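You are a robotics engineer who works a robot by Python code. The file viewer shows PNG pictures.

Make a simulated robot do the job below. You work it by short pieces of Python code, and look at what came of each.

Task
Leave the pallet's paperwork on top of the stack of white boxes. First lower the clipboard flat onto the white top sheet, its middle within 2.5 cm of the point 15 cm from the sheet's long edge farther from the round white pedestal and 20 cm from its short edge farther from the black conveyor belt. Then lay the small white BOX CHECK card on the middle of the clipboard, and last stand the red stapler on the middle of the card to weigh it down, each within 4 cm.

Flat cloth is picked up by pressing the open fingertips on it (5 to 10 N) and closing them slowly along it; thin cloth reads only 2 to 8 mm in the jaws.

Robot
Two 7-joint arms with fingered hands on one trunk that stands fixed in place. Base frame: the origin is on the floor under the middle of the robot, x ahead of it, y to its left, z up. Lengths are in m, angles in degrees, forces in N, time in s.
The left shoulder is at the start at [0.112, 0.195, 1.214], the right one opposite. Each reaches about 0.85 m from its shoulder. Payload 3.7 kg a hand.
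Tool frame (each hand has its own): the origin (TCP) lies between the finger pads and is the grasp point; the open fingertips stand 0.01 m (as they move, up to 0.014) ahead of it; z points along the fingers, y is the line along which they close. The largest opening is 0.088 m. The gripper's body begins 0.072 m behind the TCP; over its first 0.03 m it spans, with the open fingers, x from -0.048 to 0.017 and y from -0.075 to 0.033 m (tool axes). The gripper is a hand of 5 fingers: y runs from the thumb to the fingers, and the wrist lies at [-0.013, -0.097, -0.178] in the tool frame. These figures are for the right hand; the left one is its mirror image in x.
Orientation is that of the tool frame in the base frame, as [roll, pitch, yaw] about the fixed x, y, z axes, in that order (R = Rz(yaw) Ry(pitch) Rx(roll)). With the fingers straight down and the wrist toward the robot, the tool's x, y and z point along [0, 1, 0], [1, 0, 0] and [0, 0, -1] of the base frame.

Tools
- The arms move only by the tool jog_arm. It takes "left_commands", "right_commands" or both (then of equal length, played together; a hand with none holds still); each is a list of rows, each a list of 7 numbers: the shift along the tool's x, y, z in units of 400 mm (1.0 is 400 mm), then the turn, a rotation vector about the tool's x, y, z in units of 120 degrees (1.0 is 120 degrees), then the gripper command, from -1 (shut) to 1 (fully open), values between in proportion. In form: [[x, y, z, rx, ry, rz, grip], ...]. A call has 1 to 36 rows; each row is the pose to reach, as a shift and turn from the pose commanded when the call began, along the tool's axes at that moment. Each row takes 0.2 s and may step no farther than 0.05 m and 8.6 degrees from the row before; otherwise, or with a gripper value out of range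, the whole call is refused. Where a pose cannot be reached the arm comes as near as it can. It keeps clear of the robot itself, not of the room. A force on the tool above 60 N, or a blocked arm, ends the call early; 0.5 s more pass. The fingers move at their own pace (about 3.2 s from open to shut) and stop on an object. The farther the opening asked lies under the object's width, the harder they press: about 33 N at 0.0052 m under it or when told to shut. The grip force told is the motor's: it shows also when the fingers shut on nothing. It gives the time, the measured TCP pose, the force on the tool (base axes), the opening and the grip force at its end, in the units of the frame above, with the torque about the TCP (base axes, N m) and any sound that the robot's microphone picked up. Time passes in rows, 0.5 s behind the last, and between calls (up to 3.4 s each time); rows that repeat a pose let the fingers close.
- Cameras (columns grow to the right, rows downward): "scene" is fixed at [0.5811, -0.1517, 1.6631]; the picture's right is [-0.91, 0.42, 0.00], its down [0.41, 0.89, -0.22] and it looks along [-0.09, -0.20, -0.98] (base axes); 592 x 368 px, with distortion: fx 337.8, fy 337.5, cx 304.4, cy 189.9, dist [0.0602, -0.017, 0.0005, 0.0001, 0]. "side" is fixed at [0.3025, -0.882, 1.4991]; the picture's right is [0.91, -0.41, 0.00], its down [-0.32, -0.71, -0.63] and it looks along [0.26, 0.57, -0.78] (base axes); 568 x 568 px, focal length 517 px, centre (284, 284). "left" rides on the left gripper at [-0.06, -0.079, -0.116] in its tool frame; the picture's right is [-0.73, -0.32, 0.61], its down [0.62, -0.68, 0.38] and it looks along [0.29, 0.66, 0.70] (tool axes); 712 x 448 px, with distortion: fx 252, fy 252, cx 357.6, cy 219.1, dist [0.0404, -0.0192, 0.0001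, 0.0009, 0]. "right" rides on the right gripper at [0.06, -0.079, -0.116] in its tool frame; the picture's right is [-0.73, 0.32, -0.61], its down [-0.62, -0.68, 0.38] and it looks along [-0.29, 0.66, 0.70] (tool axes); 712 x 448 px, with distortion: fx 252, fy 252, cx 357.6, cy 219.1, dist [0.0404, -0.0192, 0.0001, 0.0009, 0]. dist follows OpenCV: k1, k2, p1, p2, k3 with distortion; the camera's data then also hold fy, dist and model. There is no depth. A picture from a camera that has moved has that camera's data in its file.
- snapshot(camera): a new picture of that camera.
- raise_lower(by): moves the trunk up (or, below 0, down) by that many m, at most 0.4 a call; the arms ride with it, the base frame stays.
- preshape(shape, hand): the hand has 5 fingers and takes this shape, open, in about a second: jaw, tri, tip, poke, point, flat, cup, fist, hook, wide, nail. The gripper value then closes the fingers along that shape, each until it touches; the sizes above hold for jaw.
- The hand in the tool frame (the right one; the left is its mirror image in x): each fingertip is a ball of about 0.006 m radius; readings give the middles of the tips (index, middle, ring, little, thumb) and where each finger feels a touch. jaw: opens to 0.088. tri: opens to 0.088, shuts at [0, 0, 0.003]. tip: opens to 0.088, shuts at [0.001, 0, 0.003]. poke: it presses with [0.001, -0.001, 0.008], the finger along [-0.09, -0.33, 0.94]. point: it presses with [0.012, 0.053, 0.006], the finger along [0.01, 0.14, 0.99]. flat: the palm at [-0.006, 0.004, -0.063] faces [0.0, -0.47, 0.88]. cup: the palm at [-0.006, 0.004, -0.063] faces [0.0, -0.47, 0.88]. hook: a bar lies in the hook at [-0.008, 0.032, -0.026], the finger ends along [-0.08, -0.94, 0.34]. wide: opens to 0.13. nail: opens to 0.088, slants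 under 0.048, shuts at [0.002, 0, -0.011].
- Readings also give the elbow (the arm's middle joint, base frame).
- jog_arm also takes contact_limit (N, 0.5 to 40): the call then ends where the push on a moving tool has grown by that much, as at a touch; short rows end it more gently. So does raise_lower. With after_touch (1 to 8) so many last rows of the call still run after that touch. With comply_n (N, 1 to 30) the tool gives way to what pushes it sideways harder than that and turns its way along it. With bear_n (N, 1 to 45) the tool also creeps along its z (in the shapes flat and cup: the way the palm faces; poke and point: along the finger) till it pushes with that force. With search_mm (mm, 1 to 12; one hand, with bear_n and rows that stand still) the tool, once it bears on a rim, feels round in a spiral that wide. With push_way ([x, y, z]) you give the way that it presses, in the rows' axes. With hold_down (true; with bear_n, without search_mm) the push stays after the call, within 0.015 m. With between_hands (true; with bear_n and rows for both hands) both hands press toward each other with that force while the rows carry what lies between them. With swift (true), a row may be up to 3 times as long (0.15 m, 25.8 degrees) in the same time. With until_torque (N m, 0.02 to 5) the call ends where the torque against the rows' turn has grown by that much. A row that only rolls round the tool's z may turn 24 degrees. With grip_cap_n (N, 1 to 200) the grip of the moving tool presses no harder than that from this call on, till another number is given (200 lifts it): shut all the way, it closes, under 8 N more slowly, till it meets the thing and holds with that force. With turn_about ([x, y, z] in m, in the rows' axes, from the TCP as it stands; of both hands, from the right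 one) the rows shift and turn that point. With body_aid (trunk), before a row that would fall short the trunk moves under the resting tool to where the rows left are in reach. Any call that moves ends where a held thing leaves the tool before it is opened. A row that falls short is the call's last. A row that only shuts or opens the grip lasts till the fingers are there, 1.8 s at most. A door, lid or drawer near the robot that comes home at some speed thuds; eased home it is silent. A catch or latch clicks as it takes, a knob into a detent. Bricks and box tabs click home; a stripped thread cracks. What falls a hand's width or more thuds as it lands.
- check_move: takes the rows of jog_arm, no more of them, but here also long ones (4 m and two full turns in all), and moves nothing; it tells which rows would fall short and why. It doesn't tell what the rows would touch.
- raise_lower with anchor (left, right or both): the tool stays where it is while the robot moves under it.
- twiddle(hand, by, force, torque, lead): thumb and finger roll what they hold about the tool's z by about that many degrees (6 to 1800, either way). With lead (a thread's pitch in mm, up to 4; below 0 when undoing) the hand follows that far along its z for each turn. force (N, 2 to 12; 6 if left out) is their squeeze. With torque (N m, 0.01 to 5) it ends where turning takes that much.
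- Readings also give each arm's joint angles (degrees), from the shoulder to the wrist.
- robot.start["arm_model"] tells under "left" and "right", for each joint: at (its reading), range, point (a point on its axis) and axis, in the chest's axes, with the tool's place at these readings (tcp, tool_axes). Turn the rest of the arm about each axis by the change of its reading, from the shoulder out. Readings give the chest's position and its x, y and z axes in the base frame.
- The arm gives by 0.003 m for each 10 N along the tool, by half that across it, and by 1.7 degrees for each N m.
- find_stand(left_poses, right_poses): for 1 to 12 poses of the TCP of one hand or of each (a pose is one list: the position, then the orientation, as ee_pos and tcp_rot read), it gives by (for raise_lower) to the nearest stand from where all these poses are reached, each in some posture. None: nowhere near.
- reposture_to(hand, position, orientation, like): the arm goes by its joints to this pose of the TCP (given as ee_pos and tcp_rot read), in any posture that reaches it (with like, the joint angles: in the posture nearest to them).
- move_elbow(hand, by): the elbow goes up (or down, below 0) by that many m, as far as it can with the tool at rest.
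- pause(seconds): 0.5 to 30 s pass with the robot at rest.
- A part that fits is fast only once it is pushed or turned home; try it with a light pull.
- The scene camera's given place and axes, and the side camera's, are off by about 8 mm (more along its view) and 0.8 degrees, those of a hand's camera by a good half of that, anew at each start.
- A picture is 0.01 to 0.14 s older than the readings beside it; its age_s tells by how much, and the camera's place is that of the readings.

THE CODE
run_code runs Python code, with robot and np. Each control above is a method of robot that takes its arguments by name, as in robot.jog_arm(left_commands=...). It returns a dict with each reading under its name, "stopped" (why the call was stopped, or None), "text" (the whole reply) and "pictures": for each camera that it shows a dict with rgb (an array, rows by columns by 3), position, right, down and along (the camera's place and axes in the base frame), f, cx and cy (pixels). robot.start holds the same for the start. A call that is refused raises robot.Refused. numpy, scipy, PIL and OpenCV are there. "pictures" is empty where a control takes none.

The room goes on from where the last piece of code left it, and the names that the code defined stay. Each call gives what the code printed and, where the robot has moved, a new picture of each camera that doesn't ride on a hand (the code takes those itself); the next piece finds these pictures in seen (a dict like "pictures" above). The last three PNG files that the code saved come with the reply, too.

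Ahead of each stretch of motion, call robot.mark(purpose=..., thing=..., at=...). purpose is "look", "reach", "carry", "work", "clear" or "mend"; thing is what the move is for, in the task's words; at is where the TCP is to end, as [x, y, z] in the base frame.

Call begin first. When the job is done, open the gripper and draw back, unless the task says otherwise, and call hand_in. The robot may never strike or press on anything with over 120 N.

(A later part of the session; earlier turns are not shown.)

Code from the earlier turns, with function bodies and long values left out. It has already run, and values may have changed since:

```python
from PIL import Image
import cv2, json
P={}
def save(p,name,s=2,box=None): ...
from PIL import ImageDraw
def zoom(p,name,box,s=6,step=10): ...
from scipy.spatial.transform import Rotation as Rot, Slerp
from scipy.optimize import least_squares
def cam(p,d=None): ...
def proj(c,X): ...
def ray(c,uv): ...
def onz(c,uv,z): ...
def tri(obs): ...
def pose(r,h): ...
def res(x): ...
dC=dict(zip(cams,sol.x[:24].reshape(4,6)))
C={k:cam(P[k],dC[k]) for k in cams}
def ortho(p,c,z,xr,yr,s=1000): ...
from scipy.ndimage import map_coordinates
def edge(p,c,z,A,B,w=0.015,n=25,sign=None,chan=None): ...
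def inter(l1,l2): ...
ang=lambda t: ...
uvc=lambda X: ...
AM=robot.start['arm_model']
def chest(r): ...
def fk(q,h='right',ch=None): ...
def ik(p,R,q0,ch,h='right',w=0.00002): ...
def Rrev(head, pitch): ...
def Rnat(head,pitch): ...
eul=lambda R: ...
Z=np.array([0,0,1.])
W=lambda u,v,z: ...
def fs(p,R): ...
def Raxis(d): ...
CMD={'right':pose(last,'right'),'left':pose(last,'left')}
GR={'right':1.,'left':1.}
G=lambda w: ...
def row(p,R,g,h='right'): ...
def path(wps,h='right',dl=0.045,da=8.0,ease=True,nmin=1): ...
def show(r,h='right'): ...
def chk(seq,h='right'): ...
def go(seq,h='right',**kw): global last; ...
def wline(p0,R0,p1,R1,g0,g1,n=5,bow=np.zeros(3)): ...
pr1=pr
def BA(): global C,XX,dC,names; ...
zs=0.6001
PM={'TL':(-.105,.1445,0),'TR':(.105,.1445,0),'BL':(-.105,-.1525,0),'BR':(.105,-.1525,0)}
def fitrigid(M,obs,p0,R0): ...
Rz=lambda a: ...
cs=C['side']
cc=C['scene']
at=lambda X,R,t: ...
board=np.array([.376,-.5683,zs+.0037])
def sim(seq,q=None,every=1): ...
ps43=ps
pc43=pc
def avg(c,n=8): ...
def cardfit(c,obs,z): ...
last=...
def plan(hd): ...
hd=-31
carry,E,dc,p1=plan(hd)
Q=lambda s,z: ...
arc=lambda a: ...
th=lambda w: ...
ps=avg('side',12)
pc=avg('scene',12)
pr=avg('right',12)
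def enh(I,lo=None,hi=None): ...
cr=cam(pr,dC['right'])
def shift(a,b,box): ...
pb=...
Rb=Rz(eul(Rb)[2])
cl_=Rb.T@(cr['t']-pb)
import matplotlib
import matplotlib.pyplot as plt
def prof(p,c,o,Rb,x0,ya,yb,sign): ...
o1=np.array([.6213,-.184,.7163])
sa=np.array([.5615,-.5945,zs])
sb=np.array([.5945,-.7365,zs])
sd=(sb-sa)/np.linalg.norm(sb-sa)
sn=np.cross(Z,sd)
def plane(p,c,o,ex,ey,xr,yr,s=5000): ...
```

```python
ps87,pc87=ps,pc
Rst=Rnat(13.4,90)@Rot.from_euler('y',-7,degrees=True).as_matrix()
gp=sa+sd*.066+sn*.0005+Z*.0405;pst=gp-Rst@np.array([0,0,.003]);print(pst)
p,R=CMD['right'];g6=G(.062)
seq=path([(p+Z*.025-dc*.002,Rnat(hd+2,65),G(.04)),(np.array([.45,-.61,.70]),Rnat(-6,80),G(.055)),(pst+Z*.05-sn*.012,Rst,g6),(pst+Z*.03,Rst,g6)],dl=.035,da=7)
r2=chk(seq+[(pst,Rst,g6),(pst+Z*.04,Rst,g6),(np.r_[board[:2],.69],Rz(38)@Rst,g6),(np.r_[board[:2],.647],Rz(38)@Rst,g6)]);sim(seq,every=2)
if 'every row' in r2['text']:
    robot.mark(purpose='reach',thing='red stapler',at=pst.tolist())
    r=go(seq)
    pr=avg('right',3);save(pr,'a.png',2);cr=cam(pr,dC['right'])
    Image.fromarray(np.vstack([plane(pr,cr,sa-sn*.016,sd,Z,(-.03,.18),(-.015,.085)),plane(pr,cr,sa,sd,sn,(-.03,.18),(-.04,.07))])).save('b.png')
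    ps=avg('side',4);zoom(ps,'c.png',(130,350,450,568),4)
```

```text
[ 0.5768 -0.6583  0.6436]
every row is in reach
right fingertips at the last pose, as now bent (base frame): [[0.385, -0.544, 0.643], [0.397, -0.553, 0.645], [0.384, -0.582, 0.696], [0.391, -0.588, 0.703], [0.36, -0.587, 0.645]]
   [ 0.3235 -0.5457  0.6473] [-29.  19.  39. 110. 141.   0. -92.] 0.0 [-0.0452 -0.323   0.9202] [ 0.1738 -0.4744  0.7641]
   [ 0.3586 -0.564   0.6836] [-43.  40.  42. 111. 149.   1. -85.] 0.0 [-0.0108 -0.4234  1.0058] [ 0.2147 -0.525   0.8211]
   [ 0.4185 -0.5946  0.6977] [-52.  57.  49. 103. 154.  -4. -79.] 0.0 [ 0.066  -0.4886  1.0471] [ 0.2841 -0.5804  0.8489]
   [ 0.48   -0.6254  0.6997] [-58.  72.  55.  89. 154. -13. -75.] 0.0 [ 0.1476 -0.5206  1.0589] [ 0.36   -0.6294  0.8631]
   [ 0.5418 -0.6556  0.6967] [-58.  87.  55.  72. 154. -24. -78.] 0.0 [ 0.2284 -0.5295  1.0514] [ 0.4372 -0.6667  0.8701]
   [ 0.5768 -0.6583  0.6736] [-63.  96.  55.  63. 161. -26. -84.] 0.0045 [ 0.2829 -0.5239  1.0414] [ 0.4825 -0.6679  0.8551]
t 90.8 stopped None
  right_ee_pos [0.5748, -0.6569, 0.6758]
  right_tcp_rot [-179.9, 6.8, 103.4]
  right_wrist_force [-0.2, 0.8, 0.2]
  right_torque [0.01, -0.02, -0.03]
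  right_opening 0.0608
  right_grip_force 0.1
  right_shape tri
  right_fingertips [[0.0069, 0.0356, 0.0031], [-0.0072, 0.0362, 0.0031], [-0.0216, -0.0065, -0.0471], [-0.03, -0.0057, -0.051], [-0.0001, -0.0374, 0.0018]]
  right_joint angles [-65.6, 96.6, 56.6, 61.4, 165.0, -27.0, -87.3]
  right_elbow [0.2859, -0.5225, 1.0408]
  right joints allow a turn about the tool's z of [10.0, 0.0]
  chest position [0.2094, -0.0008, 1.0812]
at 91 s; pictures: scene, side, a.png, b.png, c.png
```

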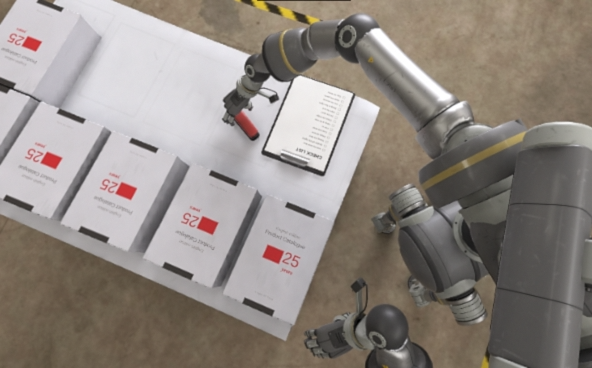

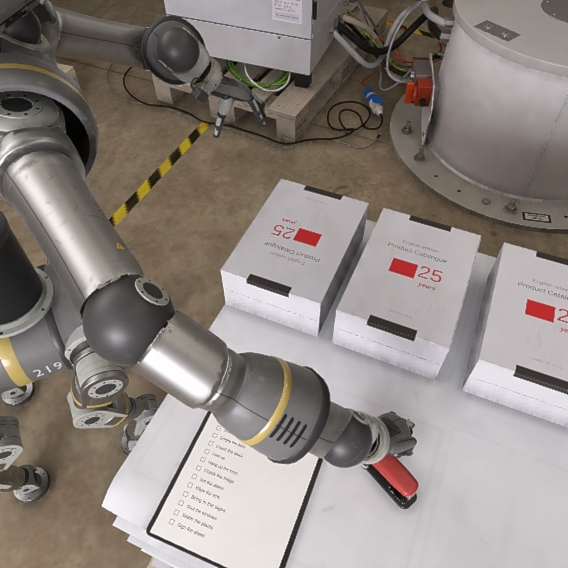

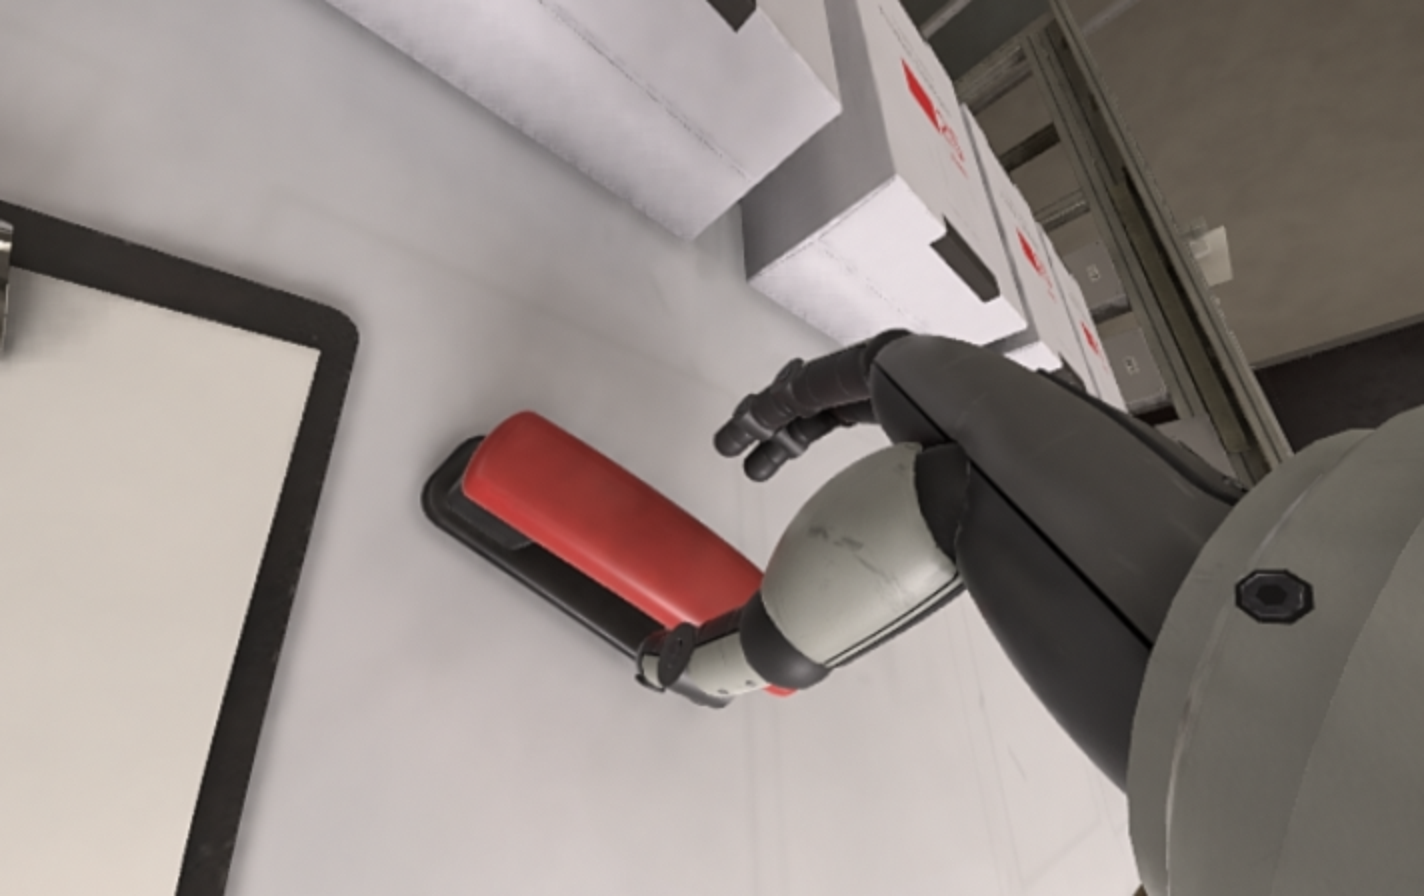

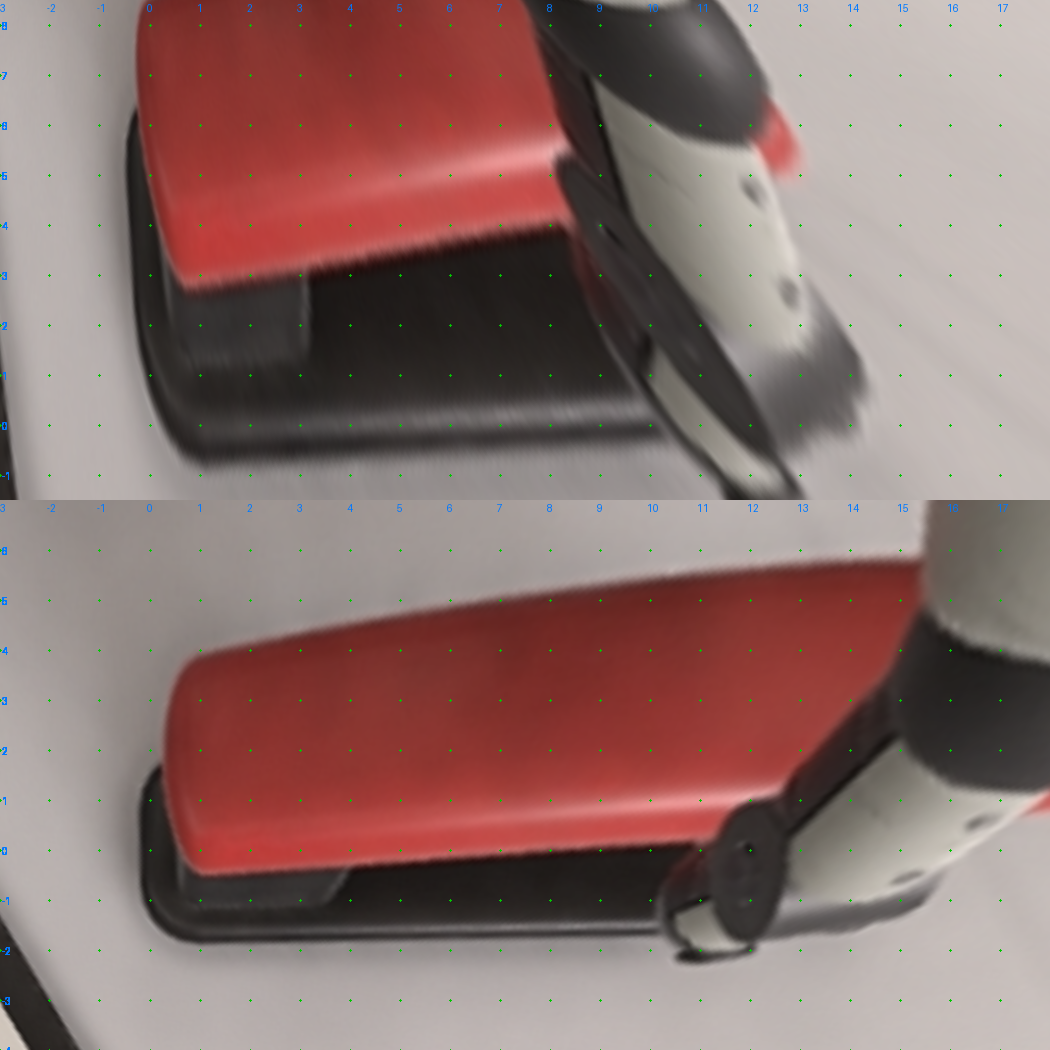

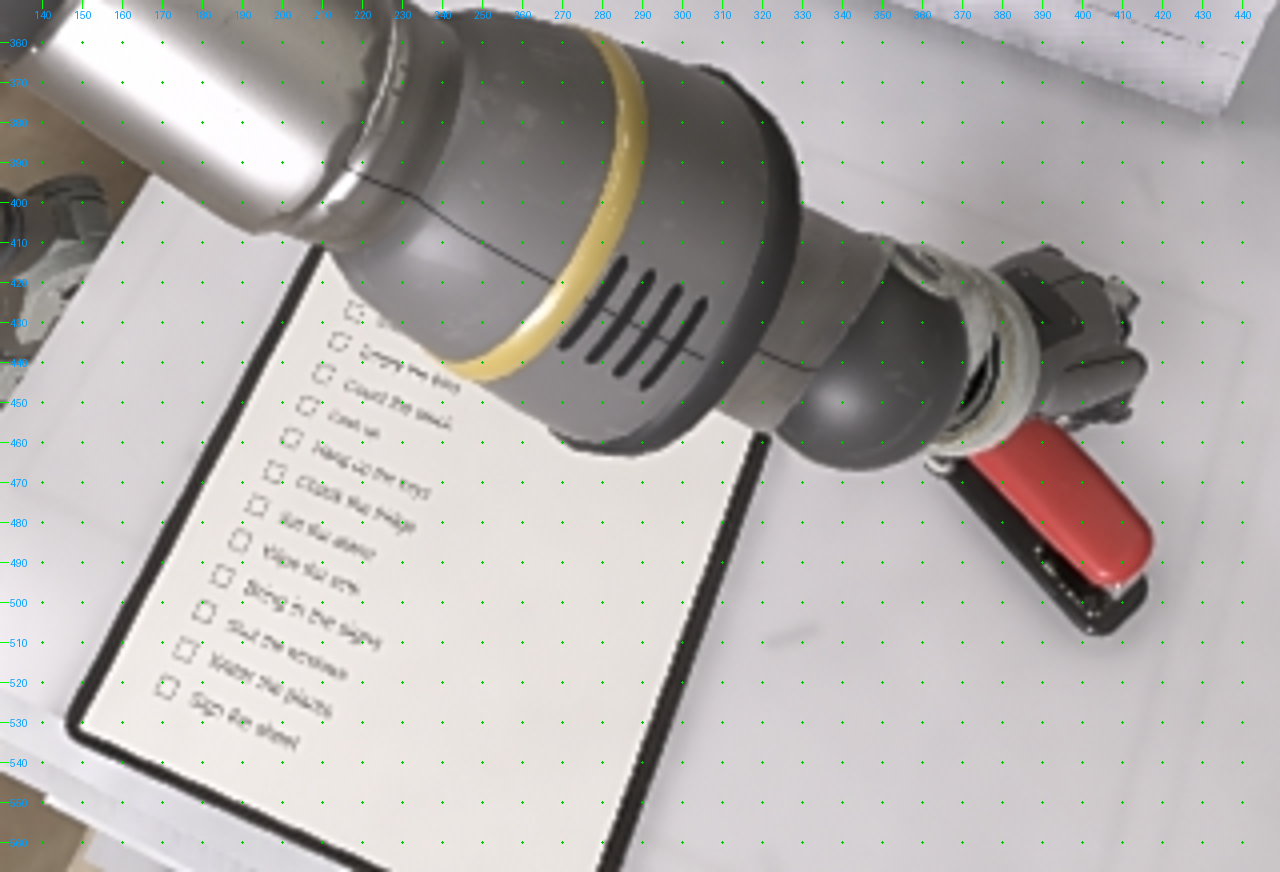

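```python
gp=sa+sd*.066+sn*.001+Z*.0425;pst=gp-Rst@np.array([0,0,.003])
cen=sa+sd*.0715+sn*.001
tgt=board+dc*.003;rot=36
def placeP(rot): 
    q=tgt+Rz(rot)@(pst-cen);q[2]=pst[2]+.004;return q
pp_=placeP(rot);Rpl=Rz(rot)@Rst
full=[(pst+Z*.02,Rst,g6),(pst+Z*.01,Rst,g6),(pst,Rst,g6),(pst+Z*.025,Rst,g6),((pst+pp_)/2+Z*.045,Rz(rot/2)@Rst,g6),(pp_+Z*.02,Rpl,g6),(pp_,Rpl,g6),(pp_+Z*.1,Rpl,g6)]
chk(full)
def ik(p,R,q0,ch,h='right',w=0.00002,m=0.):
    rg=np.array(AM[h]['range'])
    def f(q):
        pp,RR_,_=fk(q,h,ch);return np.r_[pp-p,0.2*Rot.from_matrix(RR_@R.T).as_rotvec(),w*(q-q0)]
    s=least_squares(f,np.clip(q0,rg[:,0]+m+.1,rg[:,1]-m-.1),bounds=(rg[:,0]+m,rg[:,1]-m),x_scale=50)
    return s.x,np.linalg.norm(s.fun[:6])
sim(full)
```

```text
right hand would fall short: row 1, 2, 3, 4 (row 1: joint 1, 5 at its end (1 is at the shoulder); short by 0.01 m and 0.0 degrees; another posture of the arm reaches the last pose; with body_aid the robot looks for a place from which the rows are in reach)
right fingertips at the last pose, as now bent (base frame): [[0.392, -0.534, 0.746], [0.403, -0.543, 0.747], [0.381, -0.58, 0.799], [0.388, -0.586, 0.805], [0.349, -0.595, 0.747]]
   [ 0.5773 -0.6582  0.6656] [-66.  98.  56.  61. 164. -26. -86.] 0.0052 [ 0.2882 -0.5225  1.0378] [ 0.4836 -0.6674  0.8478]
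   [ 0.5773 -0.6582  0.6556] [-66.  98.  55.  61. 164. -24. -85.] 0.0101 [ 0.2927 -0.5214  1.0362] [ 0.486  -0.6633  0.8418]
   [ 0.5773 -0.6582  0.6456] [-66.  99.  54.  61. 164. -23. -85.] 0.0151 [ 0.2972 -0.5203  1.0346] [ 0.4883 -0.659   0.8358]
   [ 0.5773 -0.6582  0.6706] [-66.  97.  57.  61. 164. -26. -86.] 0.0027 [ 0.286  -0.5229  1.0386] [ 0.4824 -0.6694  0.8508]
   [ 0.4757 -0.6122  0.6926] [-66.  79.  61.  81. 154. -34. -99.] 0.0 [ 0.1841 -0.5273  1.0638] [ 0.3882 -0.6548  0.8705]
   [ 0.374  -0.5662  0.6696] [ -62.   68.   52.   89.  152.  -42. -120.] 0.0 [ 0.1234 -0.514   1.0673] [ 0.304  -0.6338  0.8476]
   [ 0.374  -0.5662  0.6496] [ -58.   71.   46.   87.  155.  -41. -124.] 0.0 [ 0.1335 -0.5168  1.0567] [ 0.304  -0.6338  0.8276]
   [ 0.374  -0.5662  0.7496] [ -66.   59.   69.   98.  139.  -50. -105.] 0.0 [ 0.0811 -0.4964  1.0911] [ 0.304  -0.6338  0.9275]
at 91 s; pictures: scene, side
```

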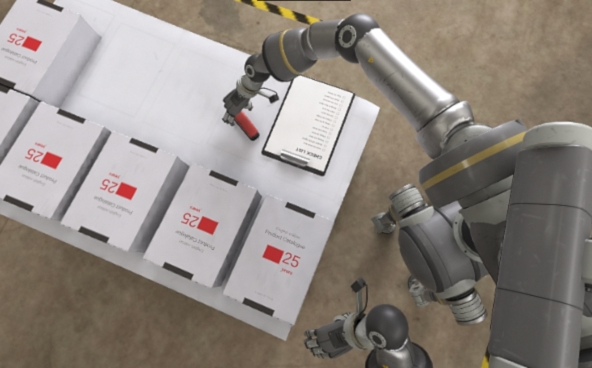

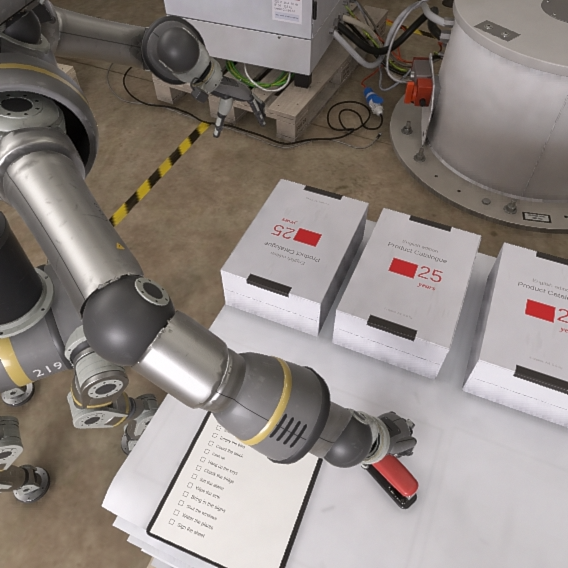

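```python
qn=np.array(last['right_joint angles'])
for pit in [94,90,86,82,78]:
    for tl in [-3,0,7,14,20,26]:
        Rt=Rnat(13.4,pit)@Rot.from_euler('y',-tl,degrees=True).as_matrix();pt=gp-Rt@np.array([0,0,.003])
        q,e=ik(pt,Rt,qn,chest(last),m=1.)
        t=robot.check_move(right_commands=[row(pt,Rt,g6)])['text']
        print(pit,tl,np.round(q),round(e,4),t[:130].replace('\n',' | ')[:22 if 'every' in t else 130])
```

```text
94 -3 [-65. 103.  51.  53. 163. -35. -77.] 0.0219 right hand would fall short: row 1 (row 1: joint 1, 5 at its end (1 is at the shoulder); short by 0.03 m and 10.0 degrees; another
94 0 [-65. 103.  51.  54. 163. -32. -79.] 0.0169 right hand would fall short: row 1 (row 1: joint 1, 5 at its end (1 is at the shoulder); short by 0.029 m and 8.0 degrees; another
94 7 [-65. 101.  51.  58. 163. -25. -83.] 0.007 right hand would fall short: row 1 (row 1: joint 1, 5 at its end (1 is at the shoulder); short by 0.029 m and 4.0 degrees; another
94 14 [-65. 100.  51.  64. 163. -17. -87.] 0.0 every row is in reach 
94 20 [-61.  98.  47.  69. 156.  -8. -84.] 0.0 every row is in reach 
94 26 [-53.  98.  37.  73. 162.   1. -93.] 0.0 every row is in reach 
90 -3 [-65. 101.  53.  56. 163. -33. -78.] 0.0296 right hand would fall short: row 1 (row 1: joint 1, 5 at its end (1 is at the shoulder); short by 0.03 m and 10.0 degrees; another
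90 0 [-65. 101.  53.  58. 163. -30. -80.] 0.0251 right hand would fall short: row 1 (row 1: joint 1, 5 at its end (1 is at the shoulder); short by 0.029 m and 7.0 degrees; another
90 7 [-65.  99.  53.  62. 163. -23. -84.] 0.0163 right hand would fall short: row 1 (row 1: joint 1, 5 at its end (1 is at the shoulder); short by 0.029 m and 0.0 degrees; another
90 14 [-65.  98.  53.  66. 163. -14. -88.] 0.0102 right hand would fall short: row 1 (row 1: joint 1, 5 at its end (1 is at the shoulder); short by 0.029 m and 7.0 degrees; another
90 20 [-65.  97.  52.  71. 163.  -6. -92.] 0.0073 right hand would fall short: row 1 (row 1: joint 1, 5 at its end (1 is at the shoulder); short by 0.023 m and 9.0 degrees; another
90 26 [-65.  96.  50.  74.  98.   4. -30.] 0.0004 right hand would fall short: row 1 (row 1: joint 1, 5 at its end (1 is at the shoulder); short by 0.016 m and 9.0 degrees; another
86 -3 [-65.  99.  54.  59. 163. -31. -79.] 0.0383 right hand would fall short: row 1 (row 1: joint 1, 5 at its end (1 is at the shoulder); short by 0.03 m and 11.0 degrees; another
86 0 [-65.  99.  54.  61. 163. -28. -81.] 0.0342 right hand would fall short: row 1 (row 1: joint 1, 5 at its end (1 is at the shoulder); short by 0.029 m and 8.0 degrees; another
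86 7 [-65.  97.  54.  64. 163. -21. -85.] 0.0263 right hand would fall short: row 1 (row 1: joint 1, 5 at its end (1 is at the shoulder); short by 0.029 m and 4.0 degrees; another
86 14 [-65.  96.  54.  69. 163. -12. -88.] 0.0209 right hand would fall short: row 1 (row 1: joint 1, 5 at its end (1 is at the shoulder); short by 0.029 m and 8.0 degrees; another
86 20 [-65.  95.  53.  73. 163.  -5. -92.] 0.0184 right hand would fall short: row 1 (row 1: joint 1, 5 at its end (1 is at the shoulder); short by 0.03 m and 14.0 degrees; another
86 26 [-65.  96.  48.  73.  89.  10. -19.] 0.0002 right hand would fall short: row 1 (row 1: joint 1, 5 at its end (1 is at the shoulder); short by 0.03 m and 19.0 degrees; another
82 -3 [-65.  97.  55.  62. 163. -29. -80.] 0.0478 right hand would fall short: row 1 (row 1: joint 1, 5 at its end (1 is at the shoulder); short by 0.03 m and 13.0 degrees; another
82 0 [-65.  97.  55.  63. 163. -26. -81.] 0.044 right hand would fall short: row 1 (row 1: joint 1, 5 at its end (1 is at the shoulder); short by 0.03 m and 11.0 degrees; another
82 7 [-65.  96.  55.  67. 163. -19. -85.] 0.0367 right hand would fall short: row 1 (row 1: joint 1, 5 at its end (1 is at the shoulder); short by 0.029 m and 8.0 degrees; another
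82 14 [-65.  95.  55.  71. 163. -11. -89.] 0.0319 right hand would fall short: row 1 (row 1: joint 1, 5 at its end (1 is at the shoulder); short by 0.03 m and 10.0 degrees; another
82 20 [-65.  94.  54.  74. 163.  -3. -92.] 0.0297 right hand would fall short: row 1 (row 1: joint 1, 5 at its end (1 is at the shoulder); short by 0.03 m and 16.0 degrees; another
82 26 [-65.  96.  45.  73.  88.  16. -16.] 0.0001 right hand would fall short: row 1 (row 1: joint 1, 5 at its end (1 is at the shoulder); short by 0.03 m and 21.0 degrees; another
78 -3 [-65.  96.  57.  64. 163. -27. -81.] 0.0578 right hand would fall short: row 1 (row 1: joint 1, 5 at its end (1 is at the shoulder); short by 0.03 m and 16.0 degrees; another
78 0 [-65.  95.  56.  65. 163. -24. -82.] 0.0543 right hand would fall short: row 1 (row 1: joint 1, 5 at its end (1 is at the shoulder); short by 0.03 m and 14.0 degrees; another
78 7 [-65.  94.  56.  69. 163. -17. -85.] 0.0476 right hand would fall short: row 1 (row 1: joint 1, 5 at its end (1 is at the shoulder); short by 0.03 m and 12.0 degrees; another
78 14 [-65.  94.  55.  73. 163.  -9. -88.] 0.0431 right hand would fall short: row 1 (row 1: joint 1, 5 at its end (1 is at the shoulder); short by 0.03 m and 14.0 degrees; another
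78 20 [-65.  93.  55.  76. 163.  -2. -91.] 0.0411 right hand would fall short: row 1 (row 1: joint 1, 5 at its end (1 is at the shoulder); short by 0.03 m and 18.0 degrees; another
78 26 [-65.  97.  42.  72.  89.  23. -14.] 0.0001 right hand would fall short: row 1 (row 1: joint 1, 5 at its end (1 is at the shoulder); short by 0.03 m and 23.0 degrees; another
at 91 s; pictures: scene, side
```

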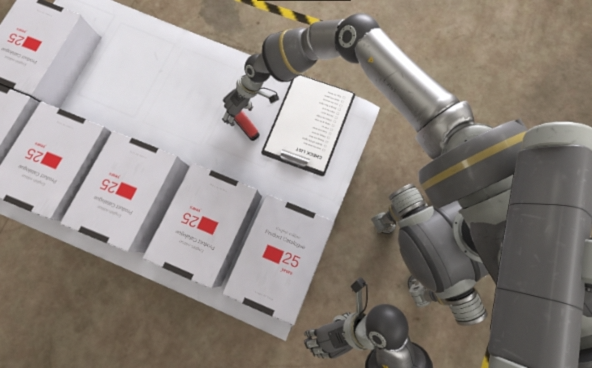

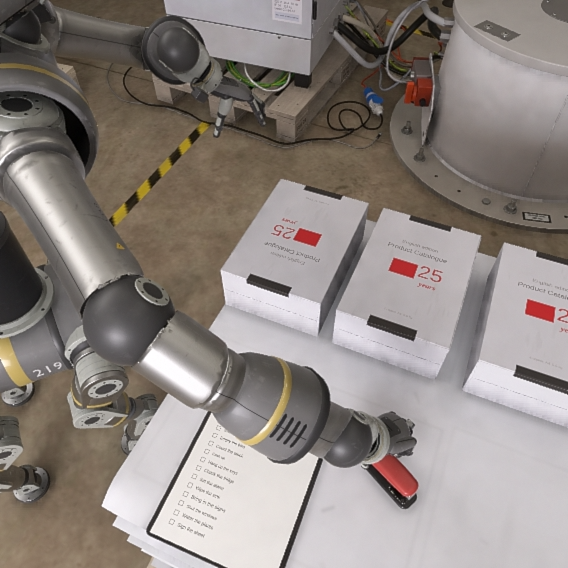

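```python
Rs2=Rnat(13.8,95.5)@Rot.from_euler('y',-14,degrees=True).as_matrix()
gp=sa+sd*.066+sn*.001+Z*.0432;pst=gp-Rs2@np.array([0,0,.003])
pp_=placeP(rot);Rpl=Rz(rot)@Rs2
seq=path([(pst+Z*.02,Slerp([0,1],Rot.from_matrix([Rst,Rs2]))(.55).as_matrix(),G(.058)),(pst,Rs2,G(.048))],dl=.01,da=4)
r2=chk(seq+[(pst+Z*.025,Rs2,g6),((pst+pp_)/2+Z*.045,Rz(rot/2)@Rs2,g6),(pp_+Z*.02,Rpl,g6),(pp_,Rpl,g6),(pp_+Z*.1,Rpl,g6)])
if 'every row' in r2['text']:
    robot.mark(purpose='reach',thing='red stapler',at=pst.tolist())
    r=go(seq+[(pst,Rs2,-1.)]*3,grip_cap_n=20.)
    p,R=pose(last,'right');T=np.array(last['right_fingertips'])@R.T+p;print((T-sa)@np.c_[sd,sn,Z])
    pr=avg('right',3);save(pr,'a.png',2);prG=pr;rG=r
```

```text
every row is in reach
right fingertips at the last pose, as now bent (base frame): [[0.392, -0.534, 0.742], [0.403, -0.543, 0.745], [0.38, -0.572, 0.801], [0.386, -0.576, 0.808], [0.35, -0.595, 0.752]]
t 94.0 stopped None
  right_ee_pos [0.5774, -0.6569, 0.6454]
  right_tcp_rot [-174.4, 13.6, 105.0]
  right_wrist_force [0.1, 0.2, 0.2]
  right_mean force [-0.12, 0.17, -0.27]
  right_torque [-0.03, 0.01, -0.01]
  right_opening 0.0271
  right_grip_force 20.0
  right_shape tri
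  right_fingertips [[0.0084, 0.0202, 0.0026], [-0.0082, 0.0197, 0.003], [-0.0216, -0.0058, -0.0523], [-0.0295, -0.0066, -0.057], [0.0008, -0.0228, 0.0019]]
  right_touch [[0.0081, 0.0169, 0.0028], [-0.0079, 0.0171, 0.0039], None, None, [0.0011, -0.0186, 0.0027]]
  right_joint angles [-65.7, 100.0, 52.4, 62.9, 157.2, -17.8, -82.3]
  right_elbow [0.2985, -0.5207, 1.0361]
  right joints allow a turn about the tool's z of [40.0, -10.0]
  chest position [0.2095, -0.0009, 1.0811]
[[ 0.0566  0.021   0.0389]
 [ 0.0729  0.021   0.0425]
 [ 0.073   0.001   0.1015]
 [ 0.0796  0.0009  0.108 ]
 [ 0.0643 -0.0215  0.0454]]
at 94 s; pictures: scene, side, a.png
```

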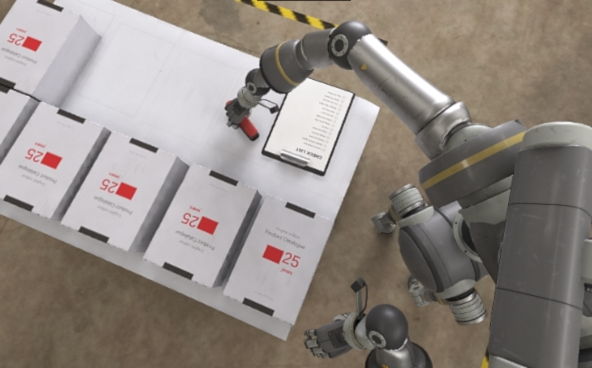

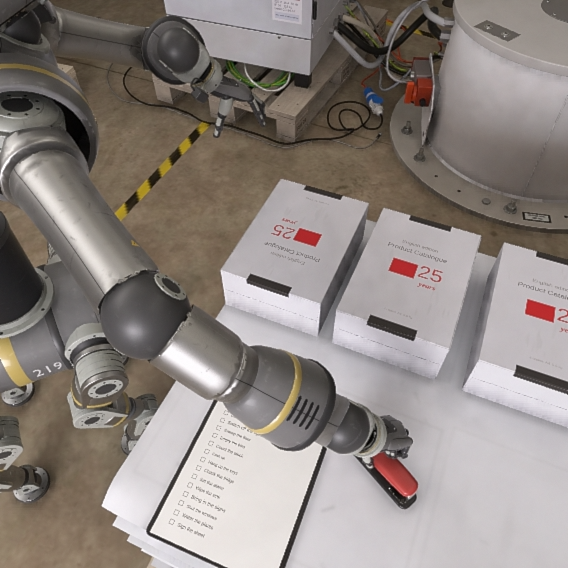

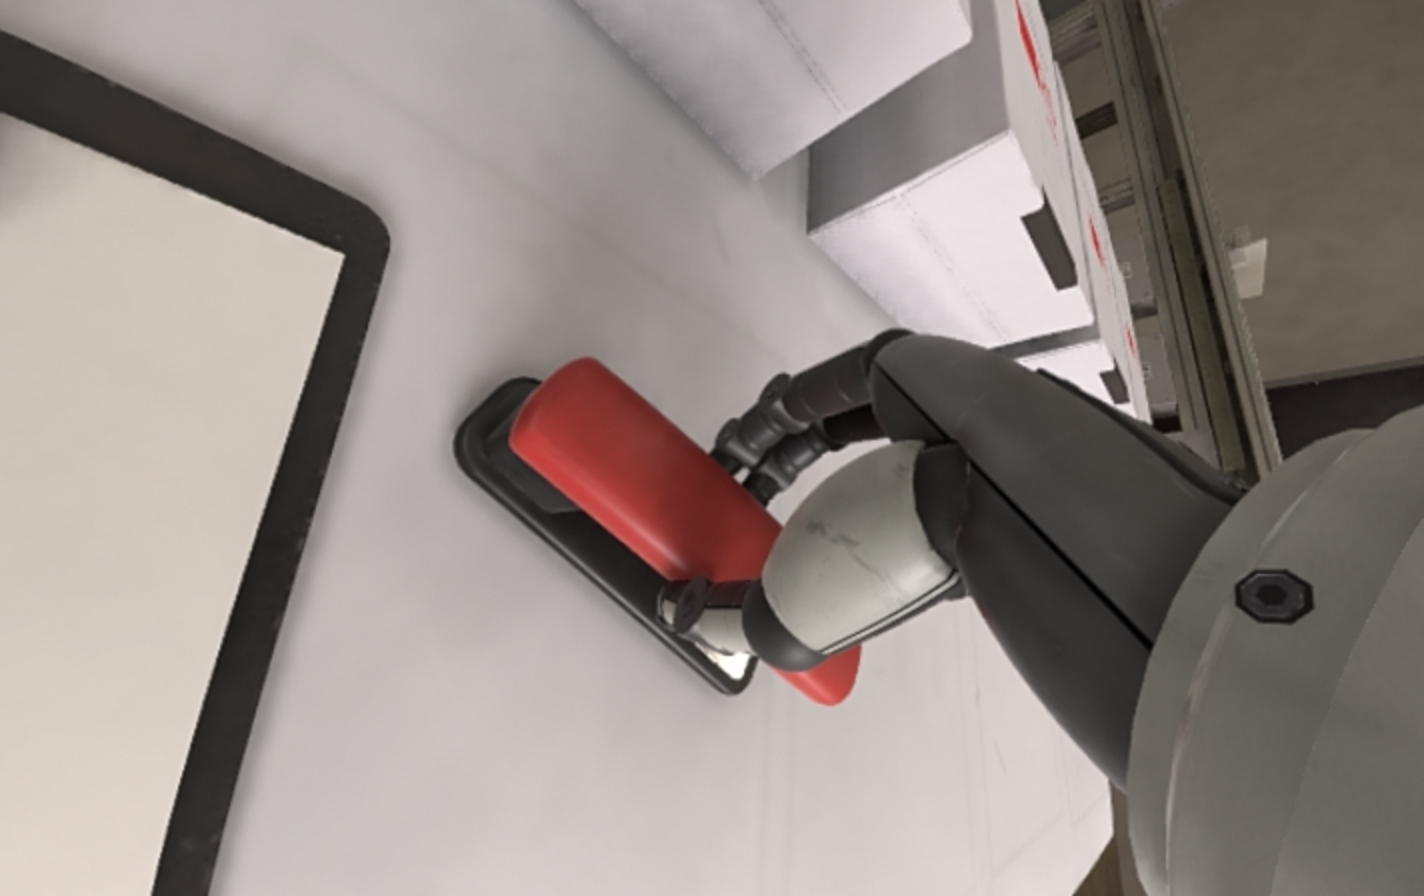

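```python
pG,RG=pose(last,'right');pp_=tgt+Rz(rot)@(pG-cen);pp_[2]=pG[2]+.004
robot.mark(purpose='carry',thing='red stapler',at=pp_.tolist())
r=go(path([(pst+Z*.03+(pp_-pst)*.03,Rs2,-1.)],dl=.01))
pr=avg('right',3);save(pr,'a.png',2)
```

```text
t 95.3 stopped None
  right_ee_pos [0.5705, -0.654, 0.6745]
  right_tcp_rot [-174.5, 13.5, 104.9]
  right_wrist_force [0.8, 0.1, -2.5]
  right_torque [0.0, -0.01, 0.02]
  right_opening 0.027
  right_grip_force 20.1
  right_shape tri
  right_fingertips [[0.0084, 0.0202, 0.0026], [-0.0082, 0.0197, 0.003], [-0.0213, -0.0046, -0.0558], [-0.0316, -0.0041, -0.0595], [0.0008, -0.0228, 0.0019]]
  right_touch [[0.0083, 0.0167, 0.0018], [-0.0084, 0.0174, 0.0044], None, None, [-0.0001, -0.0194, 0.0018]]
  right_joint angles [-51.2, 94.7, 44.6, 69.6, 137.2, -19.3, -66.1]
  right_elbow [0.276, -0.5234, 1.0492]
  right joints allow a turn about the tool's z of [0.0, -50.0]
  chest position [0.2095, -0.001, 1.0811]
at 95 s; pictures: scene, side, a.png
```

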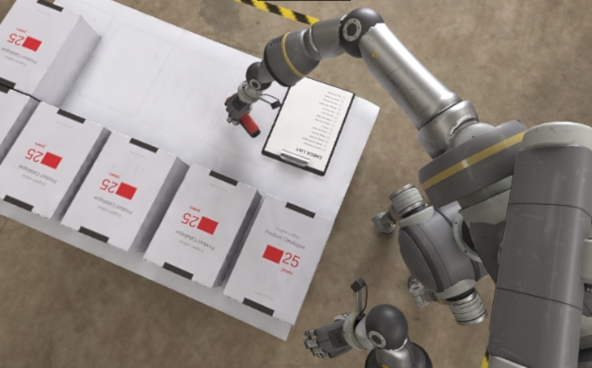

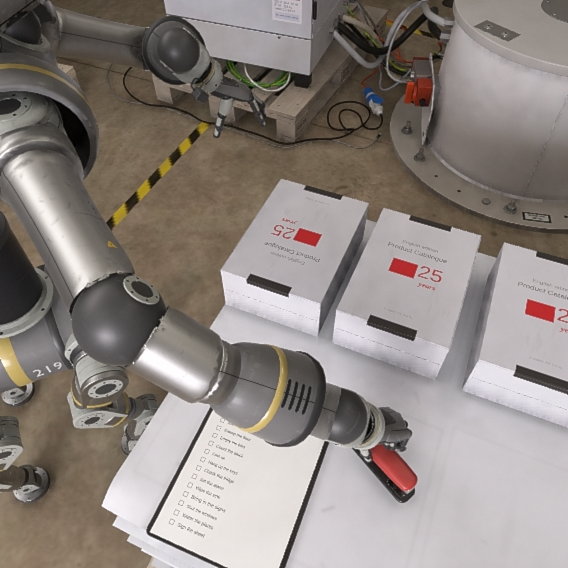

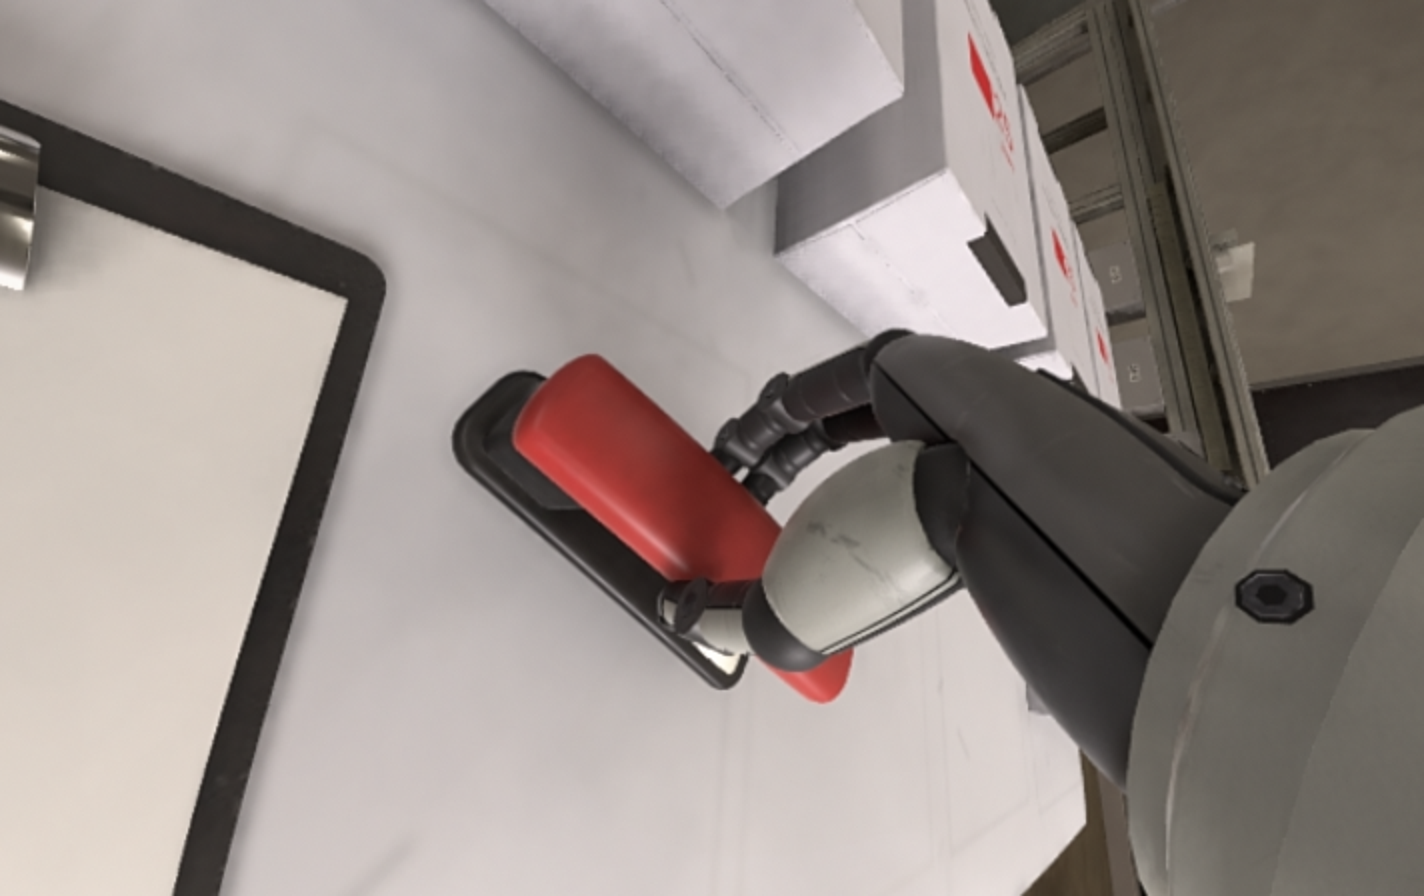

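```python
Rpl=Rz(rot)@Rot.from_rotvec(sn*np.radians(-2.2)).as_matrix()@Rs2;print((Rpl@Rs2.T@sd))
p,R=CMD['right']
seq=path([((p+pp_)/2+Z*.022,Slerp([0,1],Rot.from_matrix([R,Rpl]))(.5).as_matrix(),-1.),(pp_+Z*.022+(p-pp_)*.06,Rpl,-1.),(pp_+Z*.009,Rpl,-1.)],dl=.025,da=5)
r2=chk(seq+[(pp_-Z*.004,Rpl,-1.),(pp_+Z*.12,Rpl,1.)])
if 'every row' in r2['text']:
    r=go(seq)
    r=go(path([(pp_-Z*.003,Rpl,-1.)],dl=.002,ease=False),contact_limit=3.)
    pr=avg('right',3);save(pr,'a.png',2)
    ps=avg('side',4);zoom(ps,'b.png',(130,350,350,568),5)
```

```text
[ 0.7551 -0.6545  0.0384]
every row is in reach
right fingertips at the last pose, as now bent (base frame): [[0.381, -0.545, 0.762], [0.393, -0.555, 0.767], [0.378, -0.567, 0.828], [0.385, -0.572, 0.835], [0.358, -0.582, 0.769]]
t 98.0 stopped None
  right_ee_pos [0.3719, -0.5646, 0.6582]
  right_tcp_rot [-174.7, 16.0, 141.1]
  right_wrist_force [0.7, 0.1, -1.4]
  right_torque [-0.03, -0.03, 0.02]
  right_opening 0.0267
  right_grip_force 20.0
  right_shape tri
  right_fingertips [[0.008, 0.0196, 0.0035], [-0.0082, 0.0197, 0.003], [-0.0213, -0.0046, -0.0558], [-0.0316, -0.0041, -0.0595], [0.0008, -0.0228, 0.0019]]
  right_touch [[0.0085, 0.0171, 0.0005], [-0.0082, 0.0169, 0.0042], None, None, [-0.0001, -0.0197, 0.0017]]
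  right_joint angles [-41.6, 56.6, 44.9, 96.1, 120.5, -39.2, -106.4]
  right_elbow [0.0646, -0.4857, 1.0163]
  right joints allow a turn about the tool's z of [110.0, -160.0]
  chest position [0.2085, -0.0003, 1.0837]
CMD from reading; off [0.0004 0.0018 0.0022]
t 100.2 stopped stopped in row 7 (right hand): the force on the tool changed by as much as was asked; the commanded pose now lies on the row's line, as far along as the tool got
  right_ee_pos [0.3737, -0.5633, 0.6486]
  right_tcp_rot [-174.4, 16.0, 141.3]
  right_wrist_force [0.3, 0.3, -0.2]
  right_torque [0.0, -0.01, 0.02]
  right_opening 0.0265
  right_grip_force 19.6
  right_shape tri
  right_fingertips [[0.006, 0.0195, 0.0042], [-0.0082, 0.0197, 0.003], [-0.0213, -0.0046, -0.0558], [-0.0316, -0.0041, -0.0595], [-0.0003, -0.0219, 0.0015]]
  right_touch [[0.0056, 0.0172, 0.0022], [-0.007, 0.0171, 0.0029], None, None, [0.0001, -0.0187, 0.0023]]
  right_joint angles [-39.7, 57.1, 42.5, 95.1, 120.4, -38.5, -106.9]
  right_elbow [0.0679, -0.4867, 1.0112]
  right joints allow a turn about the tool's z of [110.0, -160.0]
  chest position [0.2087, -0.0002, 1.0837]
at 100 s; pictures: scene, side, a.png, b.png
```

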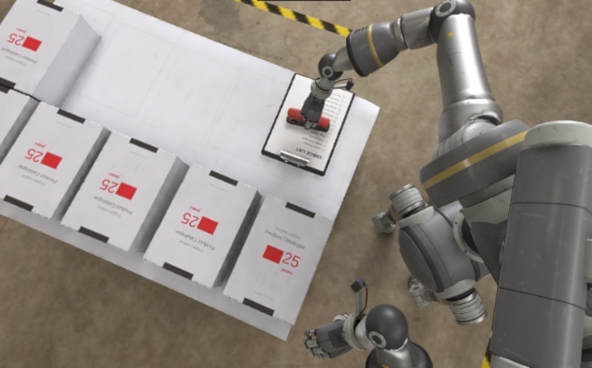

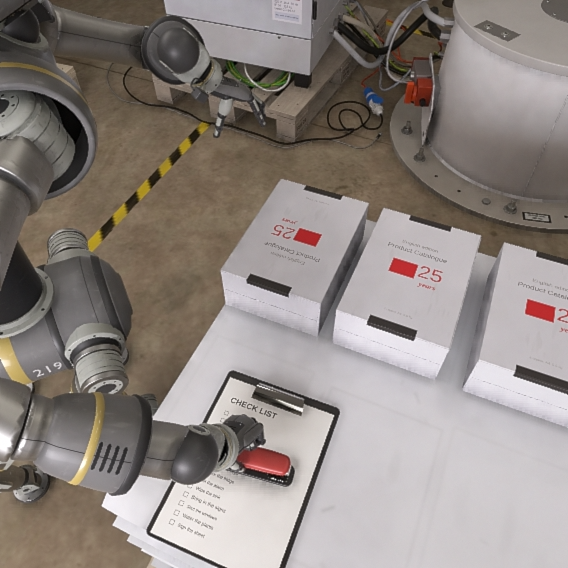

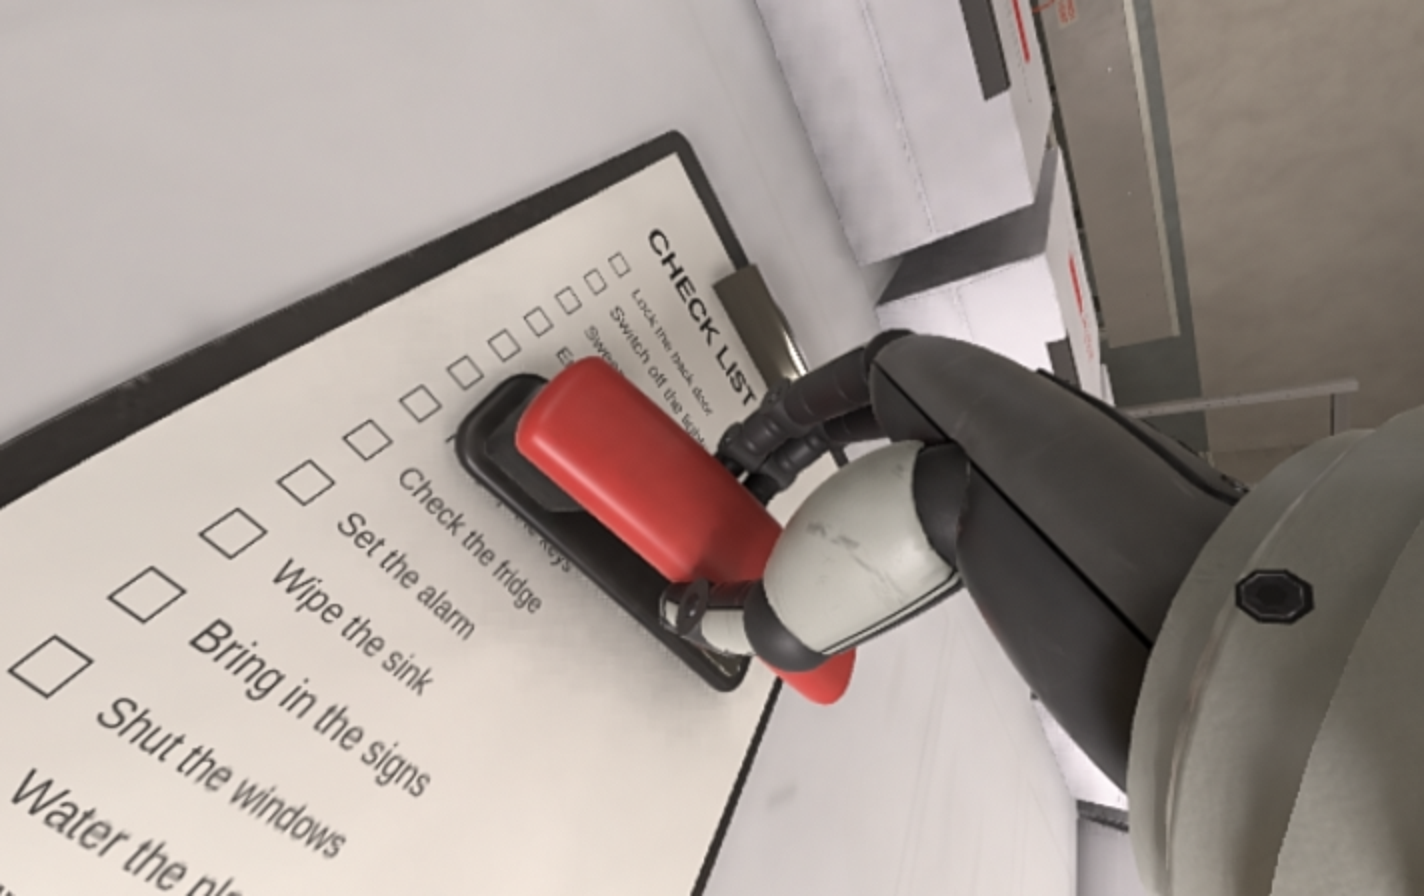

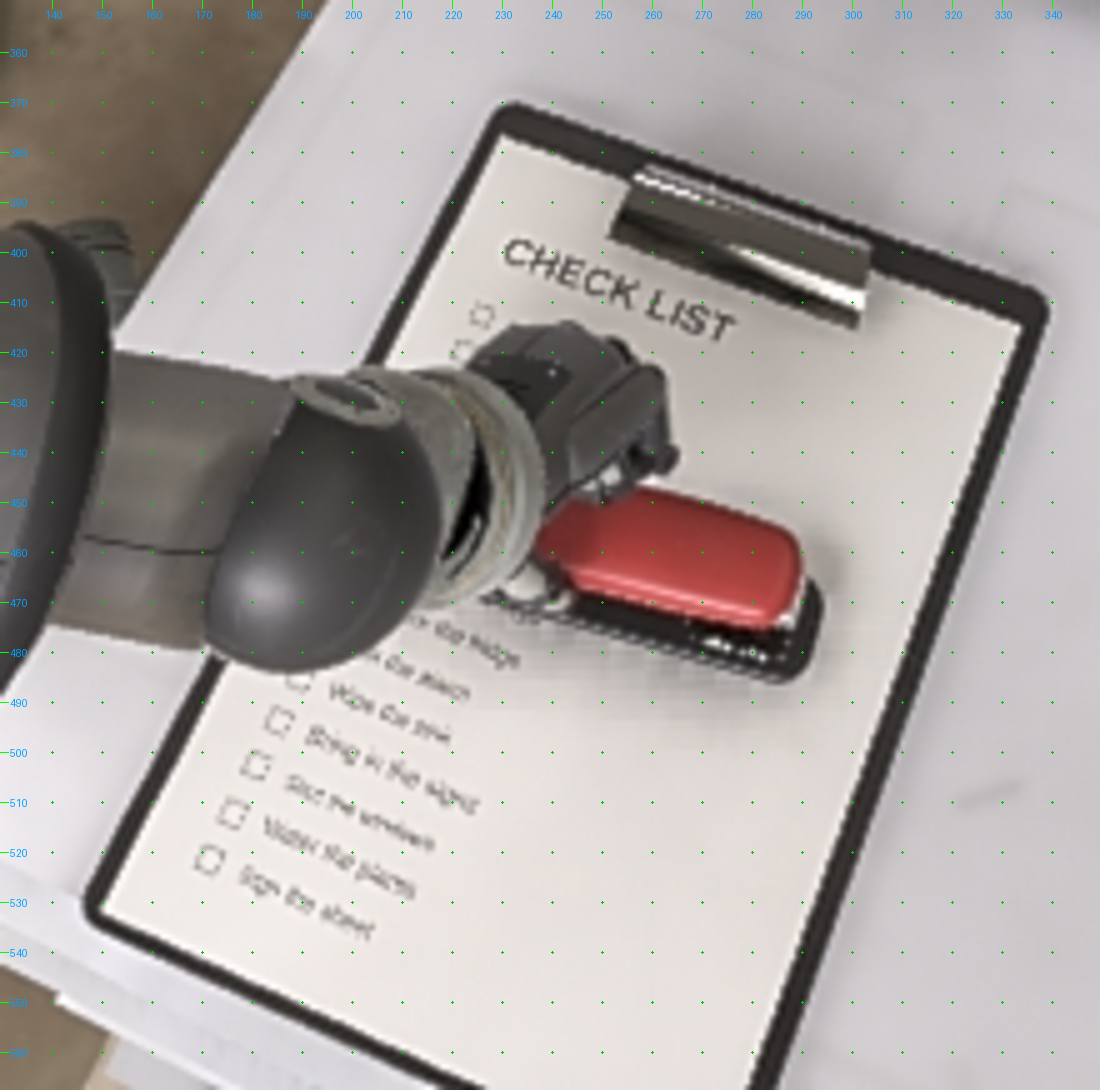

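```python
p,R=CMD['right'];pend=p+np.array([-.035,.045,.14])
robot.mark(purpose='clear',thing='red stapler',at=pend.tolist())
first=[(p,R,G(.036)),(p,R,G(.052))]
c0_=CMD['right'];GR['right']=G(.052)
seq=first+path([(p+Z*.035,R,G(.066)),(pend,R,1.)],dl=.025)
r2=chk(seq)
if 'every row' in r2['text']:
    r=go(seq)
    pr=avg('right',4);save(pr,'a.png',2)
    ps=avg('side',8);pc=avg('scene',8)
    ortho(ps,cs,zs+.0045,(0.12,.62),(-.8,-.35),2000).save('b.png');ortho(pc,cc,zs+.0045,(0.12,.62),(-.8,-.35),2000).save('c.png')
```

```text
every row is in reach
right fingertips at the last pose, as now bent (base frame): [[0.347, -0.502, 0.781], [0.358, -0.51, 0.786], [0.343, -0.521, 0.847], [0.35, -0.526, 0.854], [0.324, -0.536, 0.789]]
t 103.6 stopped None
  right_ee_pos [0.3378, -0.5187, 0.7896]
  right_tcp_rot [-174.5, 15.9, 141.2]
  right_wrist_force [-0.1, -0.2, 0.1]
  right_torque [-0.02, 0.01, -0.03]
  right_opening 0.0823
  right_grip_force 0.1
  right_shape tri
  right_fingertips [[0.0077, 0.0485, 0.0029], [-0.0075, 0.0503, 0.0043], [-0.0208, -0.0067, -0.0474], [-0.031, -0.0071, -0.0516], [-0.0001, -0.0503, 0.0008]]
  right_joint angles [-48.4, 39.2, 70.6, 119.1, 108.5, -56.4, -87.6]
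  right_elbow [-0.0147, -0.4254, 1.0406]
  right joints allow a turn about the tool's z of [100.0, -150.0]
  chest position [0.2079, 0.0007, 1.0836]
at 104 s; pictures: scene, side, a.png, b.png, c.png
```

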